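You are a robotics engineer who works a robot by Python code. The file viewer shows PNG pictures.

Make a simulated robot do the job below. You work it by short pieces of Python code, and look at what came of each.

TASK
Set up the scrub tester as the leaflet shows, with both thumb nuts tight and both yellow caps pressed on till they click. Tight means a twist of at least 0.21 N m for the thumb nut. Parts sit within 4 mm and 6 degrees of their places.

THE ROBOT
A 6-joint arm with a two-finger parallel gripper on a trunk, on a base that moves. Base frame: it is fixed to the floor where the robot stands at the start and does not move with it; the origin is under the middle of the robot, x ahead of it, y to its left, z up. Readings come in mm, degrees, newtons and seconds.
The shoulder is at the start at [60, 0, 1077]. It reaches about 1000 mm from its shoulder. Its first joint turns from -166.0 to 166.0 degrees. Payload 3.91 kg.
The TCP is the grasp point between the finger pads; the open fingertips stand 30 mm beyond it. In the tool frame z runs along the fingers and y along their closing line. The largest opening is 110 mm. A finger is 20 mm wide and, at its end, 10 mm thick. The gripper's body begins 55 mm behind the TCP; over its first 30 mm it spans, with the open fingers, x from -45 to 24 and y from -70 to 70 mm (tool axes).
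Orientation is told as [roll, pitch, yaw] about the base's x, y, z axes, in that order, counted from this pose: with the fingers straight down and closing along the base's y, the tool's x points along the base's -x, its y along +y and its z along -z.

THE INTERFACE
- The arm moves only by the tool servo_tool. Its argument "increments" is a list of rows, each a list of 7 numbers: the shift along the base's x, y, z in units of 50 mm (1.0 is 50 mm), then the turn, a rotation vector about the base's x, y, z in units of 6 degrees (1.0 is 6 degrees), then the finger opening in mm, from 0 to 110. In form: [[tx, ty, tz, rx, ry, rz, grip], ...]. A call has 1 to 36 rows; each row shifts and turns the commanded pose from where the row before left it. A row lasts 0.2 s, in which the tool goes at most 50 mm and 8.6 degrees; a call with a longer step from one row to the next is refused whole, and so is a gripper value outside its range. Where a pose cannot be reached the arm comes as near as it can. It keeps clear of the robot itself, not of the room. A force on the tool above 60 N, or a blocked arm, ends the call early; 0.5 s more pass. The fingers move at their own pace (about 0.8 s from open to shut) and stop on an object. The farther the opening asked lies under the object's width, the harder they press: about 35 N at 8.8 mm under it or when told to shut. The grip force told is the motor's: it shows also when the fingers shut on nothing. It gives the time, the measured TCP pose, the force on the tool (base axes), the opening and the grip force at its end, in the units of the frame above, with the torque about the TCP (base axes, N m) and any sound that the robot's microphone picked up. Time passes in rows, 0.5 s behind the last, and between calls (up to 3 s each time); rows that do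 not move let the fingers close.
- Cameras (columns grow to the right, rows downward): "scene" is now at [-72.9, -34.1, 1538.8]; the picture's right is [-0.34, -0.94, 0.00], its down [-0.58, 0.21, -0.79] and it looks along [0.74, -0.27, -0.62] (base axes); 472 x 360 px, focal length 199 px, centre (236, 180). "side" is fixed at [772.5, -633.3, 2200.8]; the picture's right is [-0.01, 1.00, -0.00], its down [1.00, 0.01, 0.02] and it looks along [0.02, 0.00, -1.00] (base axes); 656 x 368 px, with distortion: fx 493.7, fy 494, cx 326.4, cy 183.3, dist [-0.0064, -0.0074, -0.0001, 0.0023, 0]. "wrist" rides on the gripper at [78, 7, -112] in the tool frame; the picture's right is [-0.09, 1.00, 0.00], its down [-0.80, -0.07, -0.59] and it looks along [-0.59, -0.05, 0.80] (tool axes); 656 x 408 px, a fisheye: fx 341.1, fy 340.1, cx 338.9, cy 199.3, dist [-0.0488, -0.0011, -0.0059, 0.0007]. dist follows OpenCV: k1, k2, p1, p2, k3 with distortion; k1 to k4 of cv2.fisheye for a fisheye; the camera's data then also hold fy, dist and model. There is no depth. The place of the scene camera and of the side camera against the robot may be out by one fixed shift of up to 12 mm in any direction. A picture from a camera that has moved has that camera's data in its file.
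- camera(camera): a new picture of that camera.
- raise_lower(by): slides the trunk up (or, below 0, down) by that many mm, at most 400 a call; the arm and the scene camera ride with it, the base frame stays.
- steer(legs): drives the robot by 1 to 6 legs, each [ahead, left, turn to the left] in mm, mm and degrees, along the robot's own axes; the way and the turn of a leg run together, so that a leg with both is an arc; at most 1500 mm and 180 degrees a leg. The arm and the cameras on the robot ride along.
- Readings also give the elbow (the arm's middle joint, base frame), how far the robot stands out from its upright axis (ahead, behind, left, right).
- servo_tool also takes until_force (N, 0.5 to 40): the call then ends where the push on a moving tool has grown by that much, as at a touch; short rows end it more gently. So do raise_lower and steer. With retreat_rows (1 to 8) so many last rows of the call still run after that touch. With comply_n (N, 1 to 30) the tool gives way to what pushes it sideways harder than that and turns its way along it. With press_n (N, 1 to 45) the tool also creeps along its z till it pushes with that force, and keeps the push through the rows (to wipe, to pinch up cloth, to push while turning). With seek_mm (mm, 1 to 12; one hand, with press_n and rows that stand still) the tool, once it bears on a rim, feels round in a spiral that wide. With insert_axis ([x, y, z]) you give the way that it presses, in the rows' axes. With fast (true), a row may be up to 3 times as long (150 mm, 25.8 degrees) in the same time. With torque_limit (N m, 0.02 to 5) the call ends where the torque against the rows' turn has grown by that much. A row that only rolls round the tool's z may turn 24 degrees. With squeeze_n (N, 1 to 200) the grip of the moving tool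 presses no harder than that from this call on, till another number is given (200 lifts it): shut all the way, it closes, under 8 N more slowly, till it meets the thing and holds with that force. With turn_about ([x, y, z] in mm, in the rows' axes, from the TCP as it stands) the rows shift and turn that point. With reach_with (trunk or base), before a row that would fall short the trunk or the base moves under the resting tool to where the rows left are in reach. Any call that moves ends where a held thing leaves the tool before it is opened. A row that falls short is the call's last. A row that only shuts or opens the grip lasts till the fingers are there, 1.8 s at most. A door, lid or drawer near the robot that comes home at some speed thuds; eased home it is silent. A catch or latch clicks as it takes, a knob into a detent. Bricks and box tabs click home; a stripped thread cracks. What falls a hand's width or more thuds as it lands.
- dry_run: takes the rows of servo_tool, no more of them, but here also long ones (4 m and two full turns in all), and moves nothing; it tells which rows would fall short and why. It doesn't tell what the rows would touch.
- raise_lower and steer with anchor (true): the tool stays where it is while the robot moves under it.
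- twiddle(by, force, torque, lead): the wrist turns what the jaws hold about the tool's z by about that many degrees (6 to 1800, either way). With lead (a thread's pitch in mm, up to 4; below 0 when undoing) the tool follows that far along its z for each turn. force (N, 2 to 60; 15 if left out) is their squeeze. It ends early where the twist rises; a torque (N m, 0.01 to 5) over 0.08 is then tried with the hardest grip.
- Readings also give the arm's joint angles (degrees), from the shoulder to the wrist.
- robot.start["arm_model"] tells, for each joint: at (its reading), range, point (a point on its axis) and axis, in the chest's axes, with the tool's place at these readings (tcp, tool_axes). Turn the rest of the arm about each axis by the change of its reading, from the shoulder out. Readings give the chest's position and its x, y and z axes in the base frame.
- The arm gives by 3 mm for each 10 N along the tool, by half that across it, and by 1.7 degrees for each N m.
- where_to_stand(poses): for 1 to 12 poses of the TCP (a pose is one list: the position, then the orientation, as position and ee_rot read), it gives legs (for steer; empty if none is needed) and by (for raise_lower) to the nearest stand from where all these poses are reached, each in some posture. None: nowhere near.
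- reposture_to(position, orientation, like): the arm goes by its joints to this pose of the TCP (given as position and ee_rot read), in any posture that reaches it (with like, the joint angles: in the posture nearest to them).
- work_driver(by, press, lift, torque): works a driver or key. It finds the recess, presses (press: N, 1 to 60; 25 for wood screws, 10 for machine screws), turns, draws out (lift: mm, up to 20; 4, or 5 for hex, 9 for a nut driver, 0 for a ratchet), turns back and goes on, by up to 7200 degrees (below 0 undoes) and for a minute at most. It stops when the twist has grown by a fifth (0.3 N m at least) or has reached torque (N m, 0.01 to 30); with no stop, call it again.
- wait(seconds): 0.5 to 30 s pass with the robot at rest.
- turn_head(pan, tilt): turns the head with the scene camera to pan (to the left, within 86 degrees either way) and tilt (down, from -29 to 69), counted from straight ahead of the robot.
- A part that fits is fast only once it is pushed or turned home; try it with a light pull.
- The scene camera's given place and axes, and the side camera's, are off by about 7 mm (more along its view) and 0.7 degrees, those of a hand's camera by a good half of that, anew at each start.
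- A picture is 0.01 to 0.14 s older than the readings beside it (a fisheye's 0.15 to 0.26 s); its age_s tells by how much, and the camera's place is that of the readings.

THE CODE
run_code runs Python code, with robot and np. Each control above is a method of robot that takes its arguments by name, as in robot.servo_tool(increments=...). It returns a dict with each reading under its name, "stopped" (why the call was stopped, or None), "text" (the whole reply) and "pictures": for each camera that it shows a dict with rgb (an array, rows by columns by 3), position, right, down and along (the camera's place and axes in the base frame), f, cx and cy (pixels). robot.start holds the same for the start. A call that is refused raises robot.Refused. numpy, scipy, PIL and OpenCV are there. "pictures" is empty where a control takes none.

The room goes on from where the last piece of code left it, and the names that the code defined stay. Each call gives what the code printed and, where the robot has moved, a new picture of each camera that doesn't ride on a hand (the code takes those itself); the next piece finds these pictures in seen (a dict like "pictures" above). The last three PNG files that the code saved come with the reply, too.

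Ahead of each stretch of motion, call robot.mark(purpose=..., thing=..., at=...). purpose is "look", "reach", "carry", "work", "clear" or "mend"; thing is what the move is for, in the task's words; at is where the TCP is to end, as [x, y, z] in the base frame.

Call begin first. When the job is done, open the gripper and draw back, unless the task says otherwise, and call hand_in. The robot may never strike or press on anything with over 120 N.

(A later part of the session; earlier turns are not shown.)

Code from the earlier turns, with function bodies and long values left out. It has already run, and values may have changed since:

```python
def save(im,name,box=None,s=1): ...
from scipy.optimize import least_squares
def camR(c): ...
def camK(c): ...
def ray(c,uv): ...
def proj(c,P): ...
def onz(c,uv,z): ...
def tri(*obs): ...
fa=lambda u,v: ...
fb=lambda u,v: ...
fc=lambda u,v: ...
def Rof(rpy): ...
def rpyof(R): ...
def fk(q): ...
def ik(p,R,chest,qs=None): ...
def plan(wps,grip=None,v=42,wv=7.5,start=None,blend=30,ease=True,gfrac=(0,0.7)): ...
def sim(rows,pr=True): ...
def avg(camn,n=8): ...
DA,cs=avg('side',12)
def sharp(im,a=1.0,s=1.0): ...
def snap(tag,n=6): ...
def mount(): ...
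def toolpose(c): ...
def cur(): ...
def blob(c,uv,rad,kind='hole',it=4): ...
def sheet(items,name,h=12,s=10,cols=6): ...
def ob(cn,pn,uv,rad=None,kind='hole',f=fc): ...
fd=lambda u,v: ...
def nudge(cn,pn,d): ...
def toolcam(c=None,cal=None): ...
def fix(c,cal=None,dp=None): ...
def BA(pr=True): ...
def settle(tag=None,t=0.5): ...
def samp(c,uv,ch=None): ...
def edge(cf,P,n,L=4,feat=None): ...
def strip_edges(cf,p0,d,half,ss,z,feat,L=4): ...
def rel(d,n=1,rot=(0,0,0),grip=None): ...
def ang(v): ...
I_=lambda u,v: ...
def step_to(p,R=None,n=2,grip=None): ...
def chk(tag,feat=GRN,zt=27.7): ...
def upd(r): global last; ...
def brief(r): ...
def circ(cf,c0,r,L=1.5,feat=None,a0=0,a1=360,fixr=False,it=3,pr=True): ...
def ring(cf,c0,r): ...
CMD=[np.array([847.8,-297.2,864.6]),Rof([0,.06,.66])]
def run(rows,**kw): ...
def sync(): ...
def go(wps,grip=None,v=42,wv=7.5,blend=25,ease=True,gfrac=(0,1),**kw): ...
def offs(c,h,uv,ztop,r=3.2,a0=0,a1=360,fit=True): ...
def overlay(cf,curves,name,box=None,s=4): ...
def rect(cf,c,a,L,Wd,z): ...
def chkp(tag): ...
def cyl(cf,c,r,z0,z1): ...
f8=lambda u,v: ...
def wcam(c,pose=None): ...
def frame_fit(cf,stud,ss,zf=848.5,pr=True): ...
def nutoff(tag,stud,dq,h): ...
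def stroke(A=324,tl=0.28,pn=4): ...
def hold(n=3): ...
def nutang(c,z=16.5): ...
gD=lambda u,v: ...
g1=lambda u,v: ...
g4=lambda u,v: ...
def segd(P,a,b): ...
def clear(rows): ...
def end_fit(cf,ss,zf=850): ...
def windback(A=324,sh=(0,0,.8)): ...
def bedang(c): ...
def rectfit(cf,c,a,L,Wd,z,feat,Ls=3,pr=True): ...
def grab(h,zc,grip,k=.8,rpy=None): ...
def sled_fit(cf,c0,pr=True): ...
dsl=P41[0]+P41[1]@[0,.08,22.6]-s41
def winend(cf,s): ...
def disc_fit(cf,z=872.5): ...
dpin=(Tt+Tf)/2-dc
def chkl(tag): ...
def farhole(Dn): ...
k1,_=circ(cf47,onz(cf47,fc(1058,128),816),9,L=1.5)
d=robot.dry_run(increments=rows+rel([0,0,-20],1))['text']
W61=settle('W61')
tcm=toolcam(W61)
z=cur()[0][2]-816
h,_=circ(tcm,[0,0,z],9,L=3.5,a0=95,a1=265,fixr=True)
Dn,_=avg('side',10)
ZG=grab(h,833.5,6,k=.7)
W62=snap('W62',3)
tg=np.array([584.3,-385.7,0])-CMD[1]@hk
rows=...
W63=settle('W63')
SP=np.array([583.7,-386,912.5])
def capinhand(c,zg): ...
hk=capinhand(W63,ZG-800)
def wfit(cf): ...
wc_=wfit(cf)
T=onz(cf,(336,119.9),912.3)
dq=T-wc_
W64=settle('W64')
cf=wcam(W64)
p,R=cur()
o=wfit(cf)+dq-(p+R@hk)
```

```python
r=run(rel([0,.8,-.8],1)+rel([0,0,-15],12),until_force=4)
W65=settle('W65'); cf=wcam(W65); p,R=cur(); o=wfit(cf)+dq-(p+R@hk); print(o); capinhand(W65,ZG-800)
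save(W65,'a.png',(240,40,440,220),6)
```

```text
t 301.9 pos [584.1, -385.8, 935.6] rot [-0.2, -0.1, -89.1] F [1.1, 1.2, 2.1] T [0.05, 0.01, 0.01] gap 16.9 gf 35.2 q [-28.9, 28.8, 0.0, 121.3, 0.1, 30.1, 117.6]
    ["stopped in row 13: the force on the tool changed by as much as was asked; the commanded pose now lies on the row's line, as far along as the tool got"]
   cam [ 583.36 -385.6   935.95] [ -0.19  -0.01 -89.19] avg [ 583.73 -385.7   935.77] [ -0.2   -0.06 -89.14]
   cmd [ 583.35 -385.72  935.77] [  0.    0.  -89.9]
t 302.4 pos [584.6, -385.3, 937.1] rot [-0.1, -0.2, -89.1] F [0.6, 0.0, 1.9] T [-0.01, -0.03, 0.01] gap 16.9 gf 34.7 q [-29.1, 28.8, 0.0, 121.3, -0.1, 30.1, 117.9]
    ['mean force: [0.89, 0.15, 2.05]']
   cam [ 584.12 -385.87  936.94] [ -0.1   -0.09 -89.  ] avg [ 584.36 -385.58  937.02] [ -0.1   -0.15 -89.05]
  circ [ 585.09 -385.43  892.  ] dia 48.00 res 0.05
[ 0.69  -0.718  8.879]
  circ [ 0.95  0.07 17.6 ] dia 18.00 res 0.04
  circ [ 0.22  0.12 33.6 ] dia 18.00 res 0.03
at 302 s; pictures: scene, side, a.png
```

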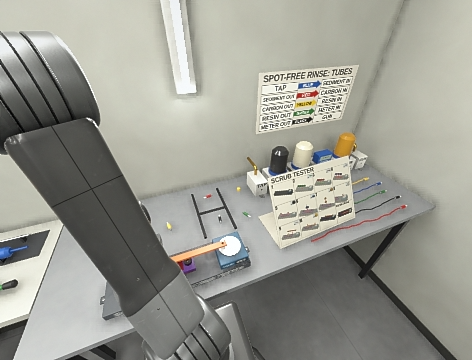

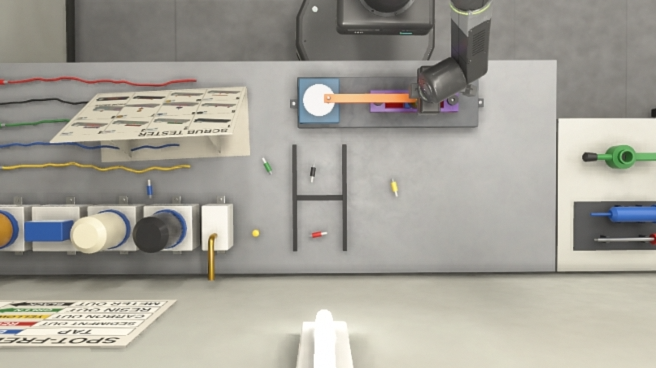

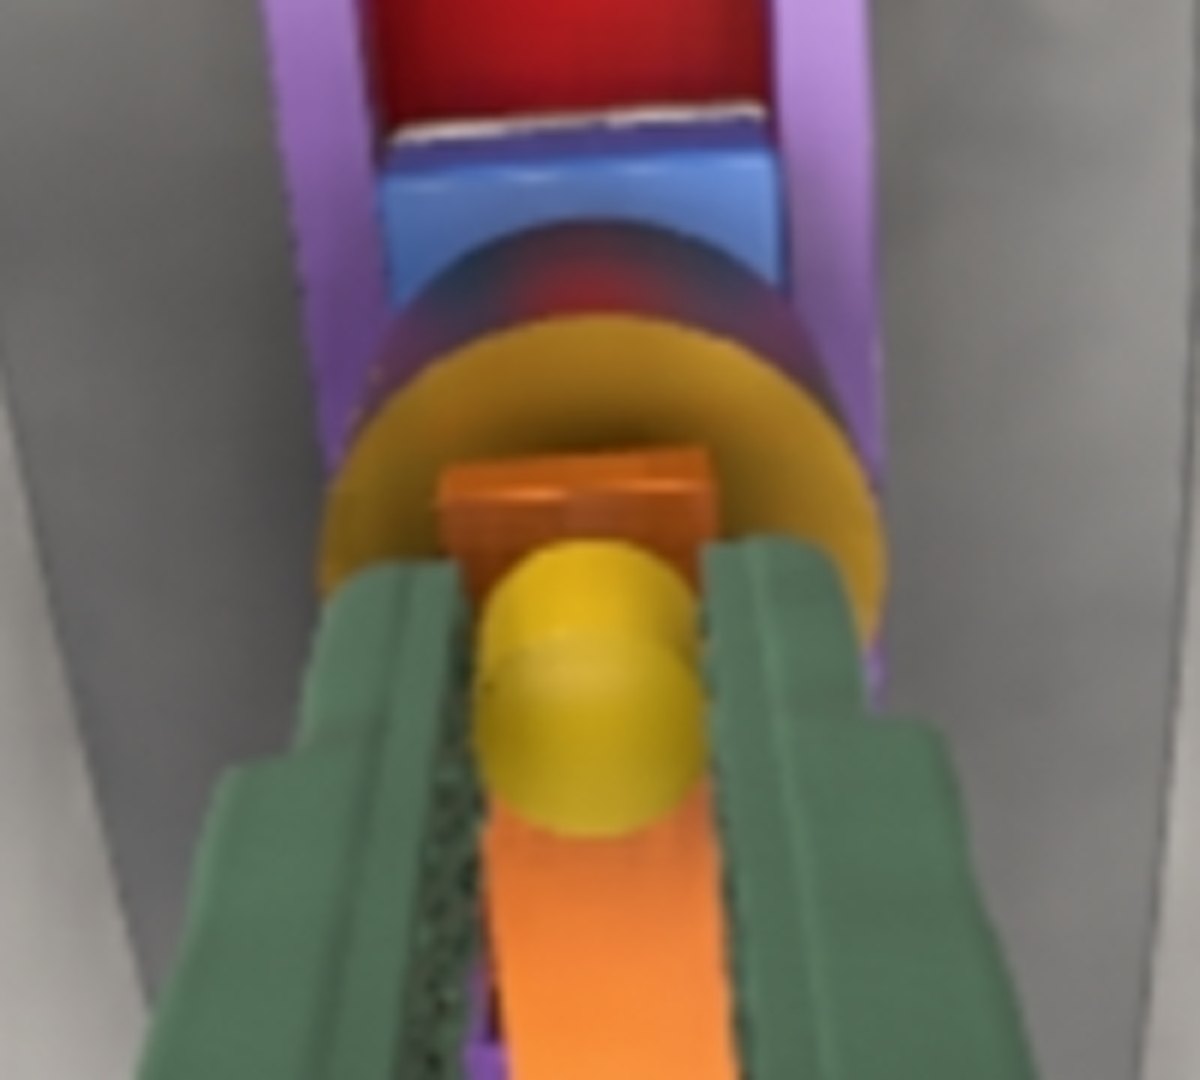

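```python
robot.mark(purpose='work',thing='yellow cap',at=[584,-386,933])
r=run(rel([.3,0,-10],10),until_force=20)
print(r['text'])
W66=snap('W66'); capinhand(W66,ZG-800); save(W66,'a.png',(240,40,440,220),6)
```

```text
t 304.9 pos [584.7, -385.4, 935.1] rot [-0.2, -0.2, -89.1] F [-1.1, -1.0, 2.2] T [-0.05, -0.01, 0.02] gap 16.9 gf 35.5 q [-29.0, 29.0, 0.0, 121.2, 0.0, 30.0, 117.9]
    ['heard: snap', "stopped in row 10: the force on the tool changed by as much as was asked; the commanded pose now lies on the row's line, as far along as the tool got"]
   cam [ 584.76 -385.47  935.56] [ -0.21  -0.09 -89.1 ] avg [ 584.73 -385.43  935.33] [ -0.2   -0.15 -89.1 ]
   cmd [ 583.37 -385.72  935.29] [  0.    0.  -89.9]
time_s: 304.9
position: [584.7, -385.4, 935.1]
ee_rot: [-0.2, -0.2, -89.1]
contact_force: [-1.1, -1.0, 2.2]
ft_torque: [-0.05, -0.01, 0.02]
finger_gap: 16.9
finger_force: 35.5
joint angles: [-29.0, 29.0, 0.0, 121.2, 0.0, 30.0, 117.9]
elbow: [436.7, -393.4, 1476.8]
joints allow a turn about the tool's z of: [50.0, -290.0]
trunk travel left (down, up): [-493.0, 47.0]
robot x, y, heading: [230.1, -470.7, -0.4]
stands out: [411.0, 280.0, 280.0, 280.0]
chest position: [230.4, -471.7, 1077.5]
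chest axes: [[1.0, -0.0059, -0.0004], [0.0059, 1.0, -0.0004], [0.0004, 0.0004, 1.0]]
head pan, tilt: [-20.0, 38.2]
heard: snap
stopped in row 10: the force on the tool changed by as much as was asked; the commanded pose now lies on the row's line, as far along as the tool got
  circ [ 0.9   0.03 17.6 ] dia 18.00 res 0.04
  circ [ 0.2   0.09 33.6 ] dia 18.00 res 0.05
at 305 s; pictures: scene, side, a.png
```

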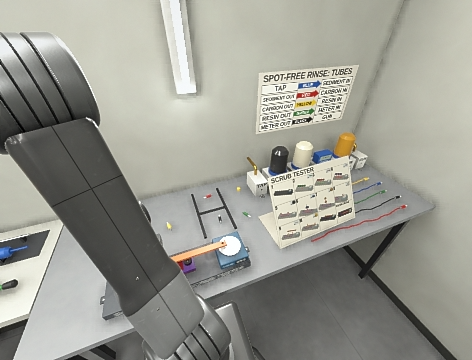

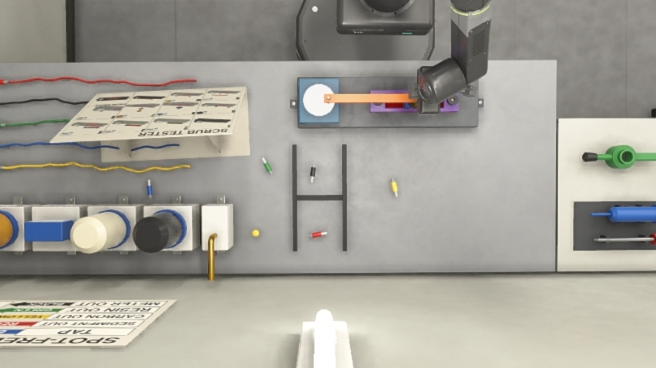

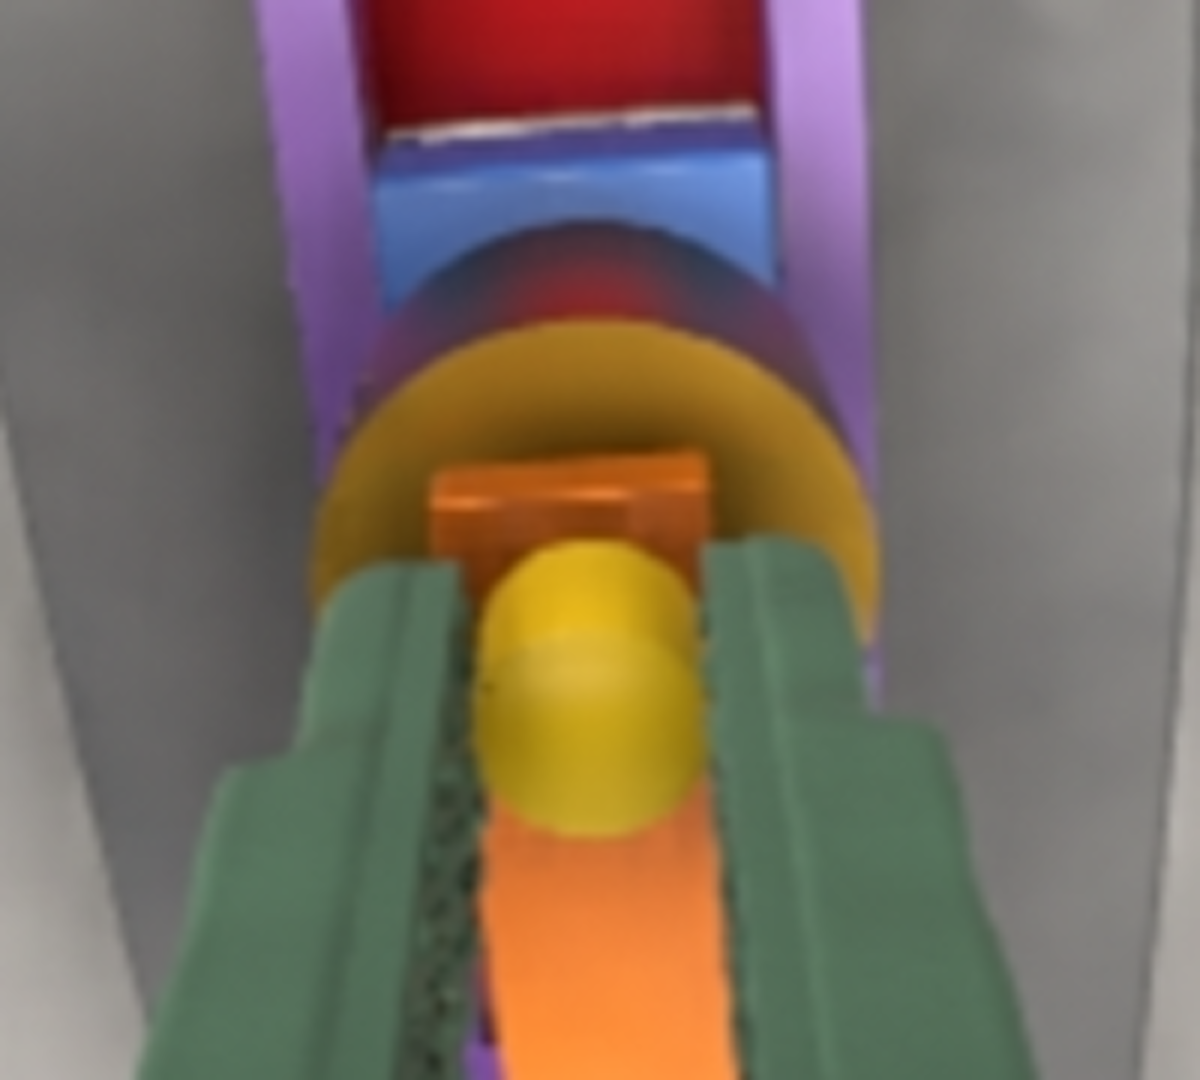

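```python
r=run(rel([0,0,1.7],2)+rel([0,0,0],4))
```

```text
t 306.1 pos [583.4, -385.0, 934.9] rot [-0.2, -0.2, -89.1] F [0.4, 0.0, -4.9] T [-0.01, 0.01, 0.02] gap 16.9 gf 35.3 q [-29.1, 28.9, 0.0, 121.4, 0.0, 29.9, 117.8]
    ['mean force: [0.04, 0.06, -5.76]']
   cam [ 582.56 -385.47  934.04] [ -0.17  -0.01 -89.22] avg [ 582.98 -385.24  934.47] [ -0.19  -0.1  -89.16]
   cmd [ 583.37 -385.72  936.99] [  0.    0.  -89.9]
at 306 s; pictures: scene, side
```

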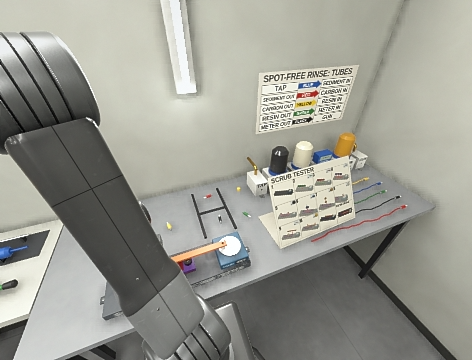

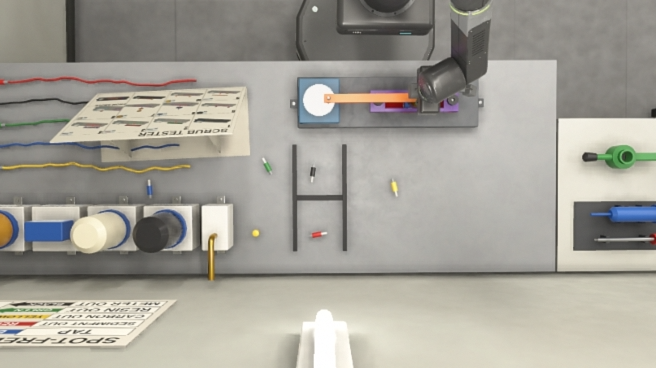

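```python
robot.mark(purpose='clear',thing='yellow cap',at=[584,-386,970])
run(rel([0,0,-1.2],1)+rel([0,0,0],1,grip=36))
robot.mark(purpose='reach',thing='yellow cap',at=[952,-825,834])
p=CMD[0]
rows=plan([((p[0],p[1],978),None),((690,-510,970),None),((952,-824.3,900),None),((952,-824.3,852),None)],start=(CMD[0].copy(),CMD[1].copy()),blend=18)
clear(rows); d=robot.dry_run(increments=rows+rel([0,0,-20],1))['text']; assert 'every row' in d,d
run(rows)
W67=settle('W67'); save(W67,'a.png',None,2)
tcm=toolcam(W67); z=cur()[0][2]-816; h,_=circ(tcm,[0,0,z],9,L=3.5,a0=95,a1=265,fixr=True); circ(tcm,h,9,L=1)
Dn,_=avg('side',10);save(Dn,'b.png',(290,70,470,135),8)
```

```text
t 307.1 pos [583.5, -384.7, 935.1] rot [-0.2, -0.2, -89.1] F [0.3, 0.7, 0.0] T [-0.02, -0.01, -0.03] gap 35.8 gf 0.0 q [-29.1, 28.9, 0.0, 121.3, 0.0, 30.0, 117.9]
   cam [ 582.65 -385.11  934.17] [ -0.19  -0.03 -89.2 ] avg [ 583.07 -384.91  934.64] [ -0.2   -0.11 -89.15]
   cmd [ 583.37 -385.72  935.79] [  0.    0.  -89.9]
axis distance to leaflet: upper arm, forearm, hand, camera [253. 177. 211. 211.] q end [23. 80.  0. 26. -0. 74. 66.]
t 311.8 pos [951.7, -823.5, 854.1] rot [0.2, -0.1, -89.1] F [-0.1, 0.2, 0.6] T [-0.01, -0.01, -0.03] gap 35.8 gf 0.2 q [22.6, 78.9, 0.0, 27.2, 0.1, 73.6, 66.2]
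   cam [ 951.8  -822.86  853.89] [  0.19  -0.   -89.14] avg [ 951.75 -823.18  854.  ] [  0.2   -0.05 -89.12]
   cmd [ 952.  -824.3  852. ] [  0.    0.  -89.9]
t 312.3 pos [951.7, -823.5, 853.8] rot [0.1, -0.1, -89.1] F [-0.4, -0.1, -0.4] T [0.0, 0.01, 0.02] gap 35.8 gf 0.2 q [22.6, 78.9, 0.0, 27.2, 0.1, 73.6, 66.2]
    ['mean force: [0.01, 0.24, -0.03]']
   cam [ 951.73 -822.83  853.57] [  0.16   0.02 -89.13] avg [ 951.71 -823.16  853.69] [  0.13  -0.04 -89.12]
  circ [ 1.68  0.   37.69] dia 18.00 res 0.04
  circ [ 1.69  0.01 37.69] dia 18.07 res 0.05
at 312 s; pictures: scene, side, a.png, b.png
```

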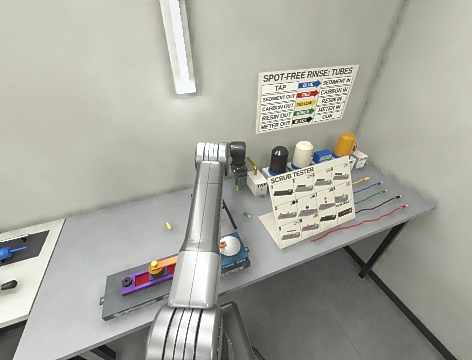

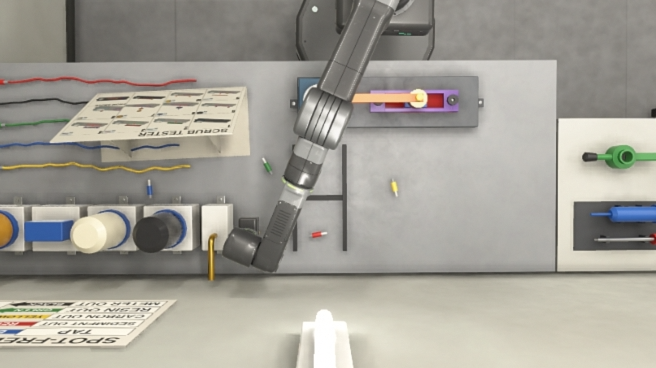

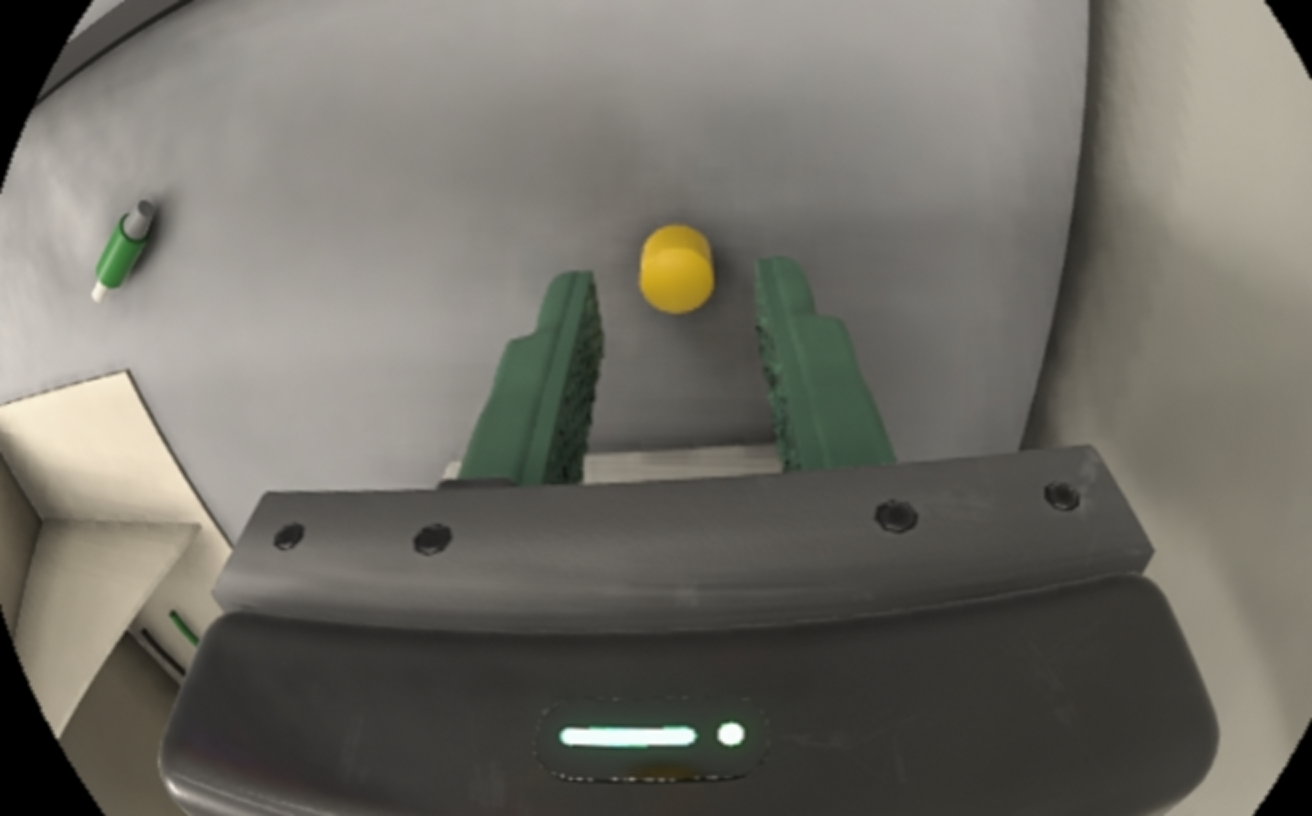

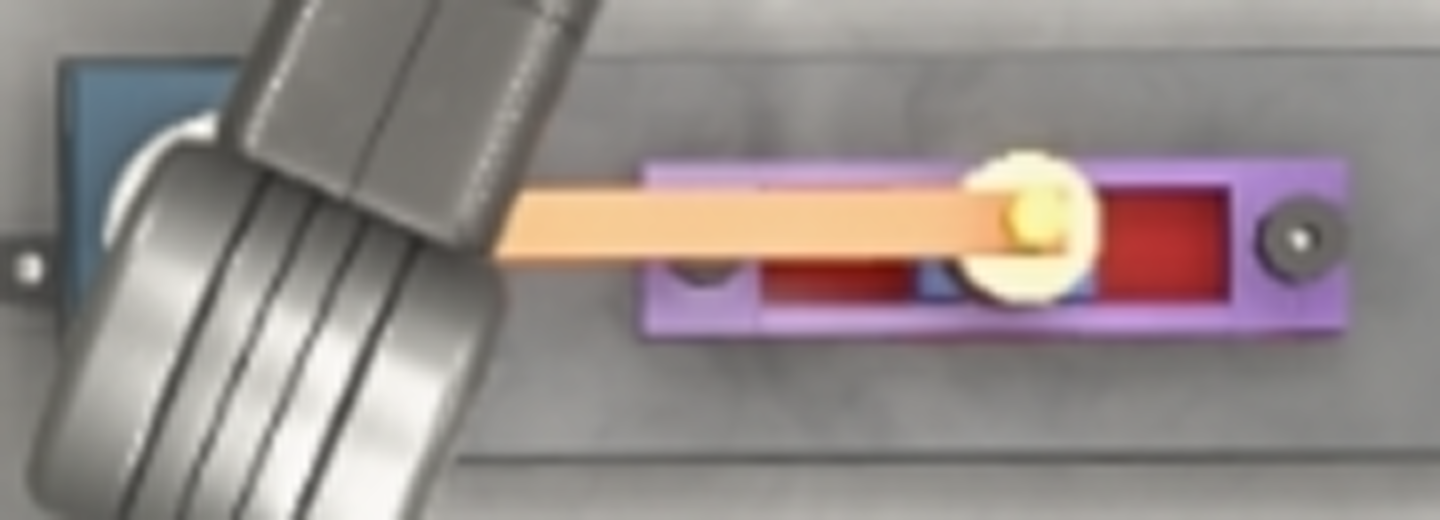

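```python
ZG=grab(h,833.5,6,k=.7)
robot.mark(purpose='carry',thing='yellow cap',at=[587,-622,937])
W68=snap('W68',3); hk=capinhand(W68,ZG-800); hk[2]=ZG-800
p=CMD[0]; tg=np.array([587.4,-622.0,0])-CMD[1]@hk
rows=plan([((p[0]-2,p[1]+1,900),None),((690,-680,975),None),((tg[0],tg[1],982),None),((tg[0],tg[1],949),None)],blend=18,start=(CMD[0].copy(),CMD[1].copy()))
clear(rows); run(rows)
def disc2(cf):
    c0=np.array([587,-646.7,872.5]); r_=42.2
    for _ in range(3):
        a=np.radians(np.r_[np.linspace(12,68,20),np.linspace(112,168,20)]); N=np.c_[np.cos(a),np.sin(a),0*a]
        E,st=edge(cf,c0+r_*N,N,3,(1,0,-1)); s=least_squares(lambda x:np.hypot(*(E[:,:2]-x).T)-r_,c0[:2],loss='soft_l1',f_scale=.1); c0[:2]=s.x
    print('  disc',c0.round(2),np.median(np.abs(s.fun)).round(2)); return c0
W69=settle('W69'); hk=capinhand(W69,ZG-800); hk[2]=ZG-800
cf=wcam(W69); dc=disc2(cf); p,R=cur(); o=dc+dpin-(p+R@hk); print(o)
overlay(cf,[ring(cf,dc,42.2),ring(cf,dc+dpin*[1,1,0]+[0,0,27.7],4)],'a.png',(240,50,440,200),6)
```

```text
t 313.5 pos [951.4, -822.6, 832.0] rot [0.1, -0.1, -89.1] F [-0.4, 0.3, 0.1] T [0.0, 0.01, -0.03] gap 35.8 gf 0.0 q [22.6, 80.6, 0.0, 27.3, 0.1, 71.8, 66.2]
   cam [ 951.83 -823.81  830.94] [  0.14  -0.03 -89.18] avg [ 951.61 -823.2   831.47] [  0.12  -0.06 -89.14]
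   cmd [ 952.04 -823.15  831.81] [  0.    0.  -89.9]
t 314.3 pos [951.7, -822.2, 831.7] rot [0.1, 0.0, -89.1] F [-0.1, 0.2, 0.1] T [0.0, 0.02, 0.01] gap 17.1 gf 35.4 q [22.6, 80.7, 0.0, 27.1, 0.1, 72.0, 66.2]
    ['mean force: [0.12, -0.09, 0.15]']
   cam [ 952.1  -823.48  830.67] [  0.07   0.03 -89.18] avg [ 951.9  -822.84  831.19] [  0.09   0.02 -89.14]
   cmd [ 952.04 -823.15  831.81] [  0.    0.  -89.9]
  circ [ 0.56  0.08 15.19] dia 18.00 res 0.05
  circ [-0.25 -0.05 31.19] dia 18.00 res 0.02
axis distance to leaflet: upper arm, forearm, hand, camera [255. 168. 142. 144.] q end [ 15.  29.   0. 117.   0.  34.  74.]
t 318.3 pos [586.9, -619.6, 948.2] rot [0.1, 0.1, -89.1] F [0.3, 0.0, 0.3] T [0.0, -0.02, 0.01] gap 17.1 gf 34.8 q [15.0, 28.6, 0.0, 117.0, 0.1, 34.4, 73.7]
   cam [ 586.65 -621.2   948.33] [ -0.01   0.07 -89.18] avg [ 586.77 -620.4   948.27] [  0.05   0.08 -89.14]
   cmd [ 587.38 -622.15  949.  ] [  0.    0.  -89.9]
t 318.8 pos [587.0, -619.5, 948.2] rot [0.2, 0.1, -89.1] F [-0.4, -0.4, -0.6] T [-0.02, -0.02, 0.03] gap 17.1 gf 35.2 q [15.0, 28.6, 0.0, 117.0, 0.1, 34.4, 73.7]
    ['mean force: [0.13, -0.24, -0.29]']
   cam [ 586.78 -621.11  948.34] [  0.01   0.06 -89.17] avg [ 586.89 -620.3   948.27] [  0.1    0.08 -89.13]
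  circ [ 0.84  0.1  15.19] dia 18.00 res 0.03
  circ [-0.07  0.02 31.19] dia 18.00 res 0.04
  disc [ 587.83 -645.98  872.5 ] 0.04
[  0.721  -0.644 -24.584]
at 319 s; pictures: scene, side, a.png
```

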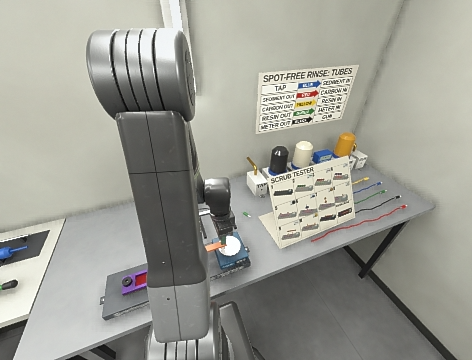

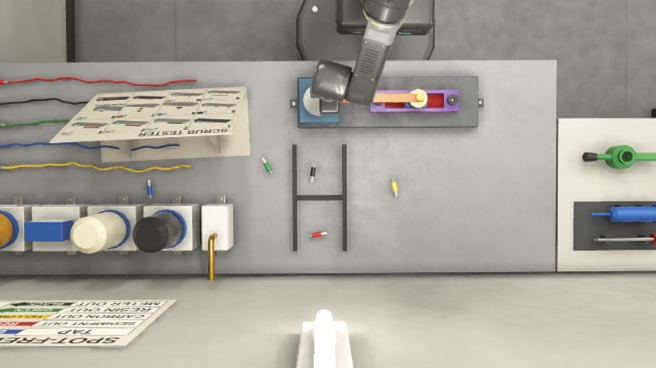

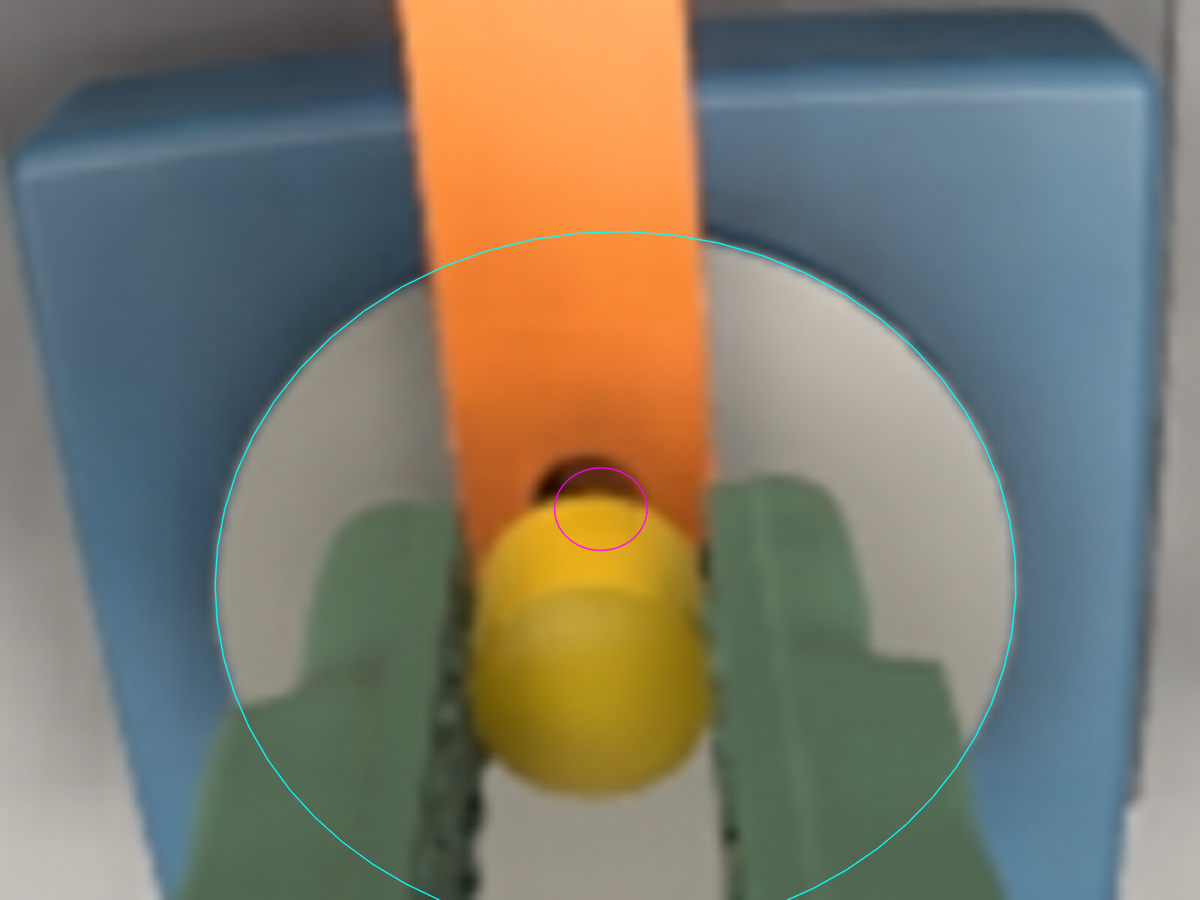

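```python
r=run(rel([.4,-.25,-2.5],1)+rel([0,0,-15],10),until_force=4)
if r['stopped'] and cur()[0][2]-hk[2]<905.5:
    robot.mark(purpose='work',thing='yellow cap',at=[587,-622,932])
    r=run(rel([0,0,-11],11),until_force=20)
W70=snap('W70'); capinhand(W70,ZG-800); save(W70,'a.png',(240,50,440,220),6)
```

```text
t 321.8 pos [587.1, -622.6, 933.0] rot [0.1, 0.1, -89.1] F [-2.2, 1.0, 1.2] T [0.03, 0.06, 0.02] gap 17.1 gf 34.8 q [15.2, 31.2, 0.0, 117.1, 0.2, 31.7, 73.5]
    ["stopped in row 11: the force on the tool changed by as much as was asked; the commanded pose now lies on the row's line, as far along as the tool got"]
   cam [ 586.64 -622.62  933.27] [  0.09   0.1  -89.17] avg [ 586.87 -622.61  933.13] [  0.09   0.1  -89.13]
   cmd [ 587.78 -622.4   933.13] [  0.    0.  -89.9]
t 324.2 pos [586.6, -622.4, 931.6] rot [0.2, 0.1, -89.1] F [-2.0, 1.5, -0.6] T [0.02, 0.03, 0.02] gap 17.1 gf 35.2 q [15.1, 31.3, 0.0, 117.3, 0.2, 31.3, 73.4]
    ['heard: snap', "stopped in row 10: the force on the tool changed by as much as was asked; the commanded pose now lies on the row's line, as far along as the tool got"]
   cam [ 586.38 -622.01  931.49] [  0.01   0.17 -89.02] avg [ 586.49 -622.21  931.55] [  0.11   0.13 -89.06]
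   cmd [ 587.78 -622.4   931.55] [  0.    0.  -89.9]
  circ [ 0.69  0.08 15.19] dia 18.00 res 0.06
  circ [-0.16 -0.07 31.19] dia 18.00 res 0.02
at 324 s; pictures: scene, side, a.png
```

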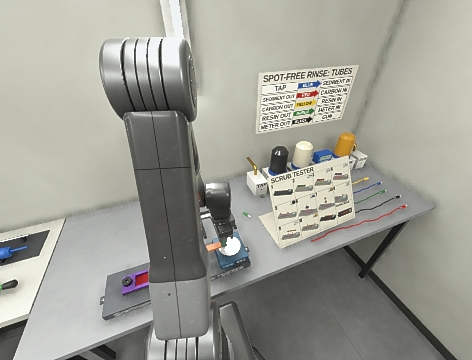

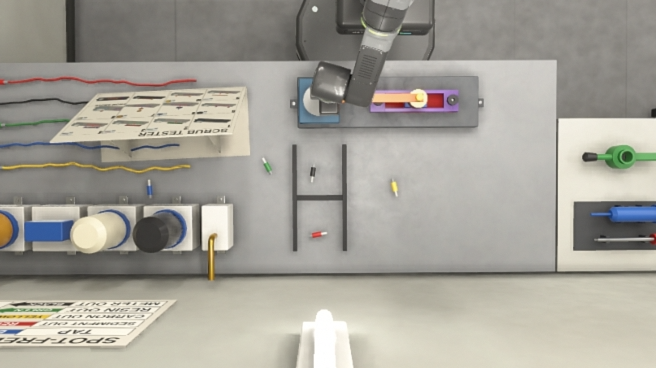

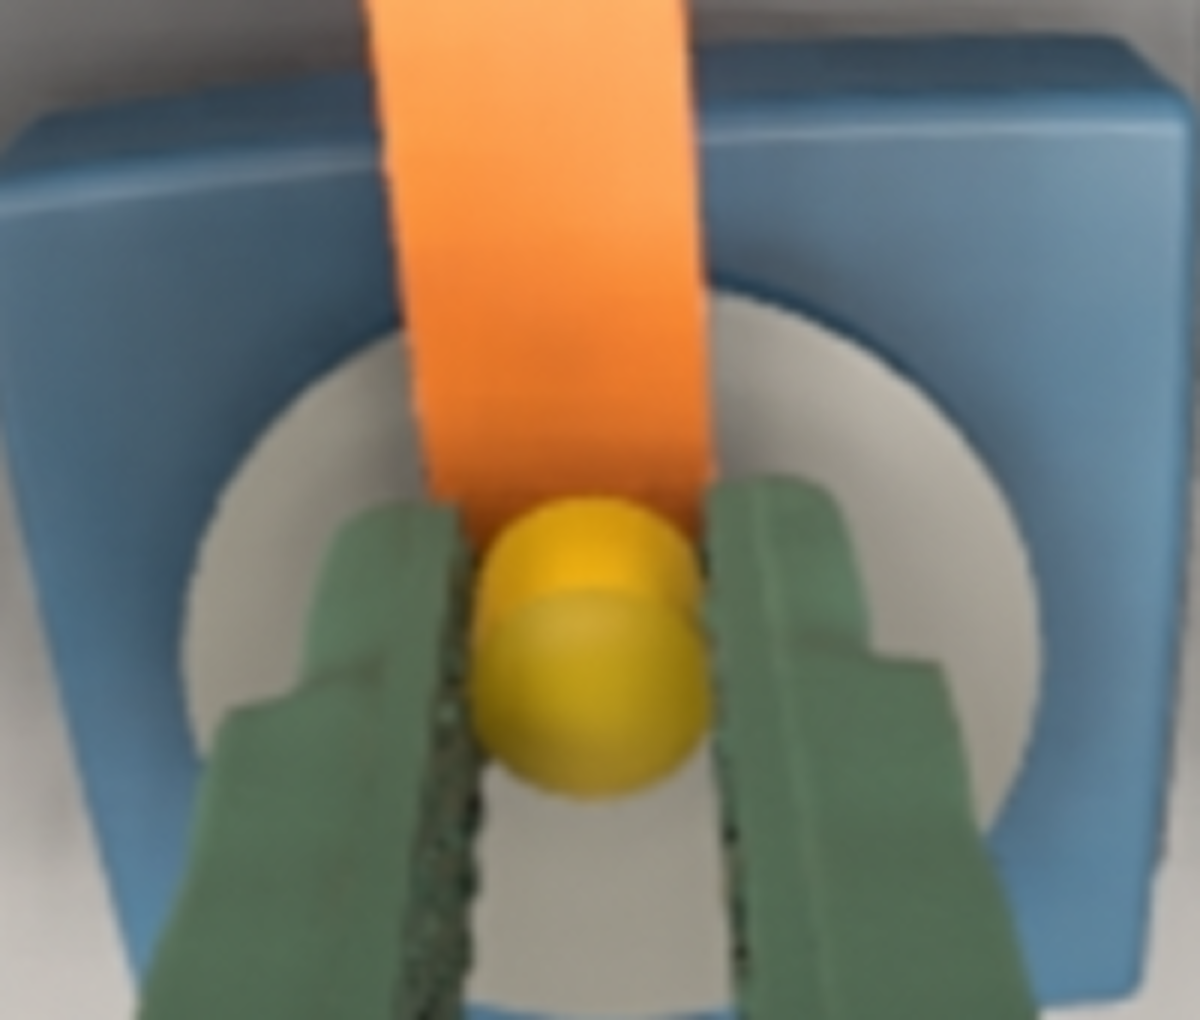

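```python
r=run(rel([0,0,.9],1)+rel([0,0,0],4))
if r['mean force'][2]<-2 and 'heard' not in r['text']:
    robot.mark(purpose='clear',thing='yellow cap',at=[545,-690,1100])
    run(rel([0,0,-.7],1)+rel([0,0,0],1,grip=45))
    p=CMD[0]
    rows=plan([((p[0],p[1],1000),None),((540,-690,1100),None)],grip=110,gfrac=(.3,1),blend=25,start=(CMD[0].copy(),CMD[1].copy())); clear(rows); run(rows)
    W71=settle('W71'); save(W71,'c.png',None,2)
    DE,_=avg('side',12); SE,_=avg('scene',10)
    save(sharp(DE['rgb']),'a.png',(285,65,490,135),7); save(sharp(SE['rgb']),'b.png',(90,215,270,325),8)
```

```text
t 325.2 pos [586.6, -622.4, 931.6] rot [0.1, 0.2, -89.1] F [-3.6, 3.0, -1.5] T [0.04, 0.04, 0.05] gap 16.9 gf 35.5 q [15.1, 31.4, 0.0, 117.2, 0.3, 31.5, 73.4]
    ['mean force: [-3.4, 1.71, -2.12]']
   cam [ 586.36 -622.03  931.54] [ -0.09   0.21 -89.04] avg [ 586.48 -622.21  931.57] [  0.01   0.21 -89.07]
   cmd [ 587.78 -622.4   932.45] [  0.    0.  -89.9]
t 326.1 pos [587.2, -623.2, 931.4] rot [-0.1, 0.3, -89.1] F [-0.1, 0.8, -1.0] T [-0.02, 0.01, -0.02] gap 45.0 gf 0.1 q [15.4, 31.6, 0.0, 116.9, 0.3, 31.6, 73.1]
   cam [ 588.69 -623.48  930.75] [ -0.07   0.14 -89.05] avg [ 587.94 -623.34  931.08] [ -0.08   0.22 -89.08]
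   cmd [ 587.78 -622.4   931.75] [  0.    0.  -89.9]
axis distance to leaflet: upper arm, forearm, hand, camera [517. 260. 214. 244.] q end [ 30.  10.   0. 106.   0.  64.  59.]
t 328.6 pos [538.6, -690.5, 1100.0] rot [0.2, 0.1, -89.0] F [0.4, 0.5, 0.3] T [0.0, 0.01, 0.0] gap 109.4 gf 0.1 q [29.6, 9.7, 0.0, 106.5, 0.3, 63.7, 59.1]
   cam [ 539.64 -689.34 1099.66] [  0.15   0.25 -89.1 ] avg [ 539.12 -689.92 1099.83] [  0.18   0.18 -89.05]
   cmd [ 540. -690. 1100.] [  0.    0.  -89.9]
t 329.1 pos [538.6, -690.5, 1100.1] rot [0.2, 0.1, -89.0] F [0.5, 0.5, 0.0] T [0.01, -0.02, 0.0] gap 109.4 gf 0.1 q [29.6, 9.7, 0.0, 106.5, 0.3, 63.7, 59.1]
    ['mean force: [0.08, -0.33, -0.12]']
   cam [ 539.68 -689.35 1099.77] [  0.17   0.25 -89.09] avg [ 539.14 -689.92 1099.93] [  0.18   0.18 -89.04]
at 329 s; pictures: scene, side, c.png, a.png, b.png
```

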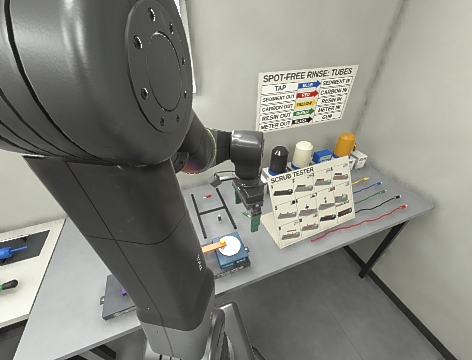

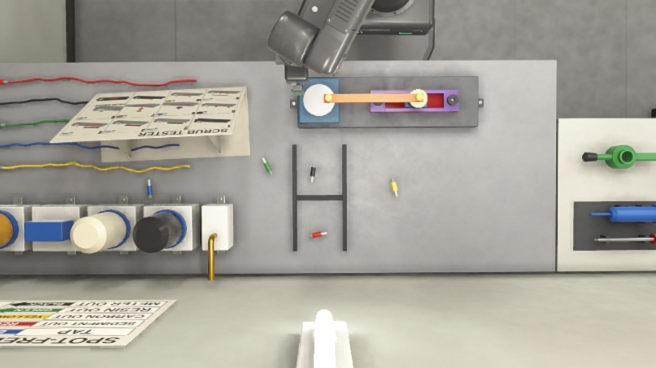

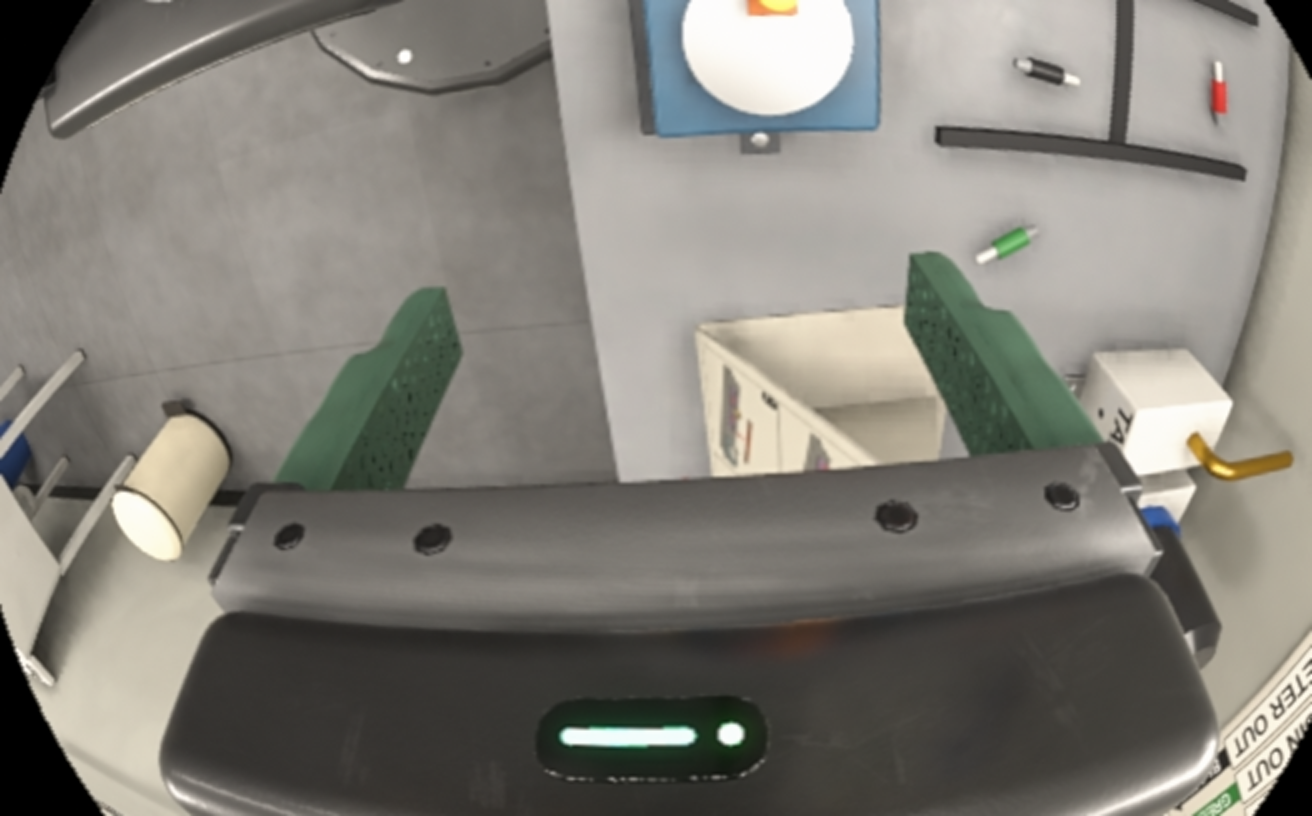

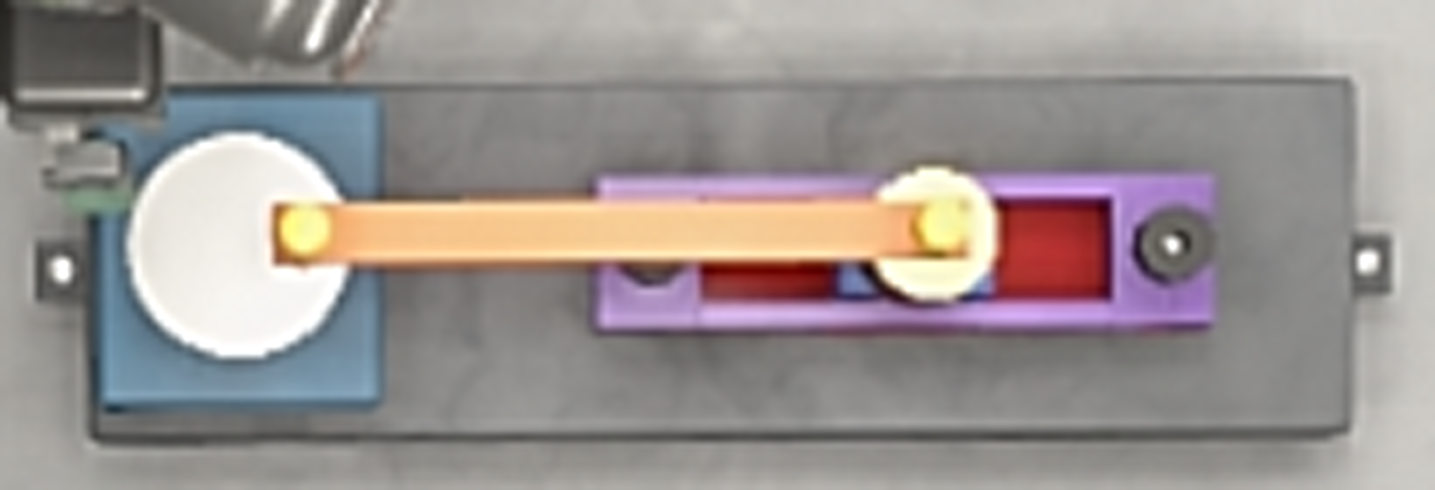

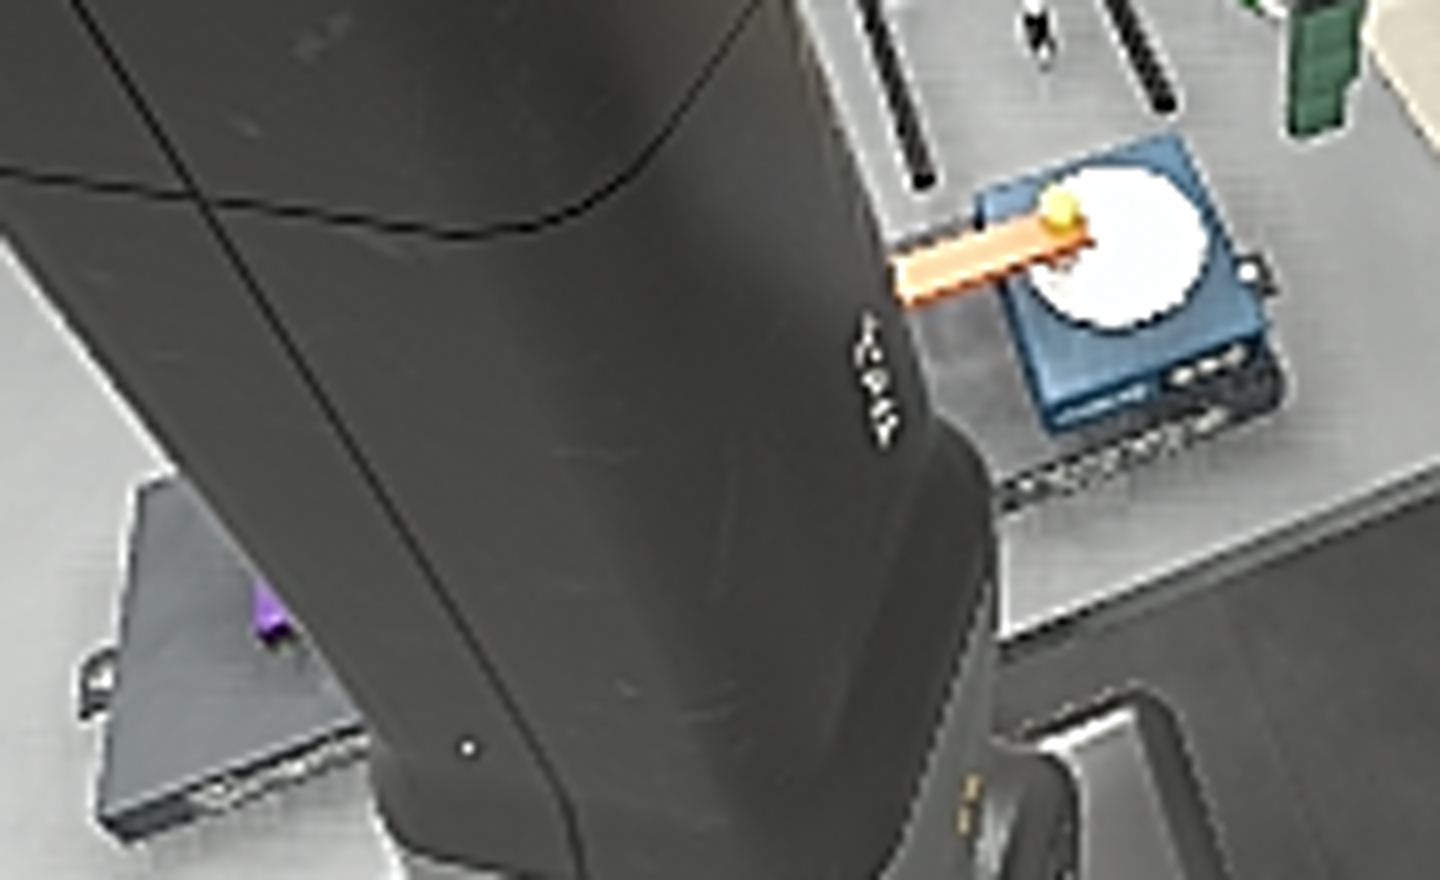

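```python
De=fix(DE)
a,_=circ(De,[586.4,-622.5,916],9,L=3,feat=(0,1,-.3)); b,_=circ(De,[583.5,-386.5,892],24,L=3,feat=(1,1,0),a0=-55,a1=235)
print('weight from stud middle',(b-np.array([583.1,-387.8,892])).round(1),'cap from crank pin',(a-[586.4,-622.5,916]).round(1))
A=DA['rgb']/DA['rgb'].mean((0,1));B=DE['rgb']/DE['rgb'].mean((0,1))
save(np.clip(np.abs(A-B)*300,0,255),'a.png',None,2)
```

```text
circ [ 587.16 -622.57  916.  ] dia 17.30 res 0.16
  circ [ 583.01 -386.33  892.  ] dia 49.11 res 0.17
weight from stud middle [-0.1  1.5  0. ] cap from crank pin [ 0.8 -0.1  0. ]
at 329 s; pictures: a.png
```

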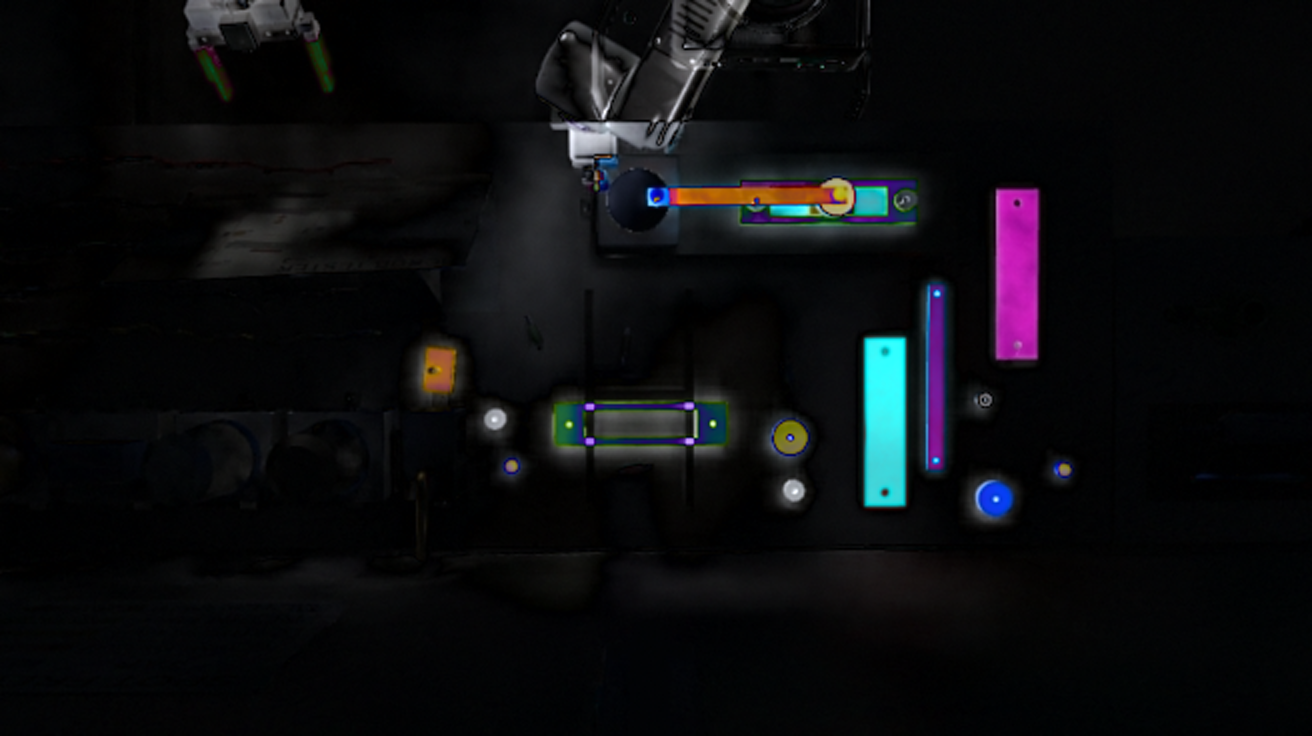

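Request:
hand_in()

```text
Handed in.
```

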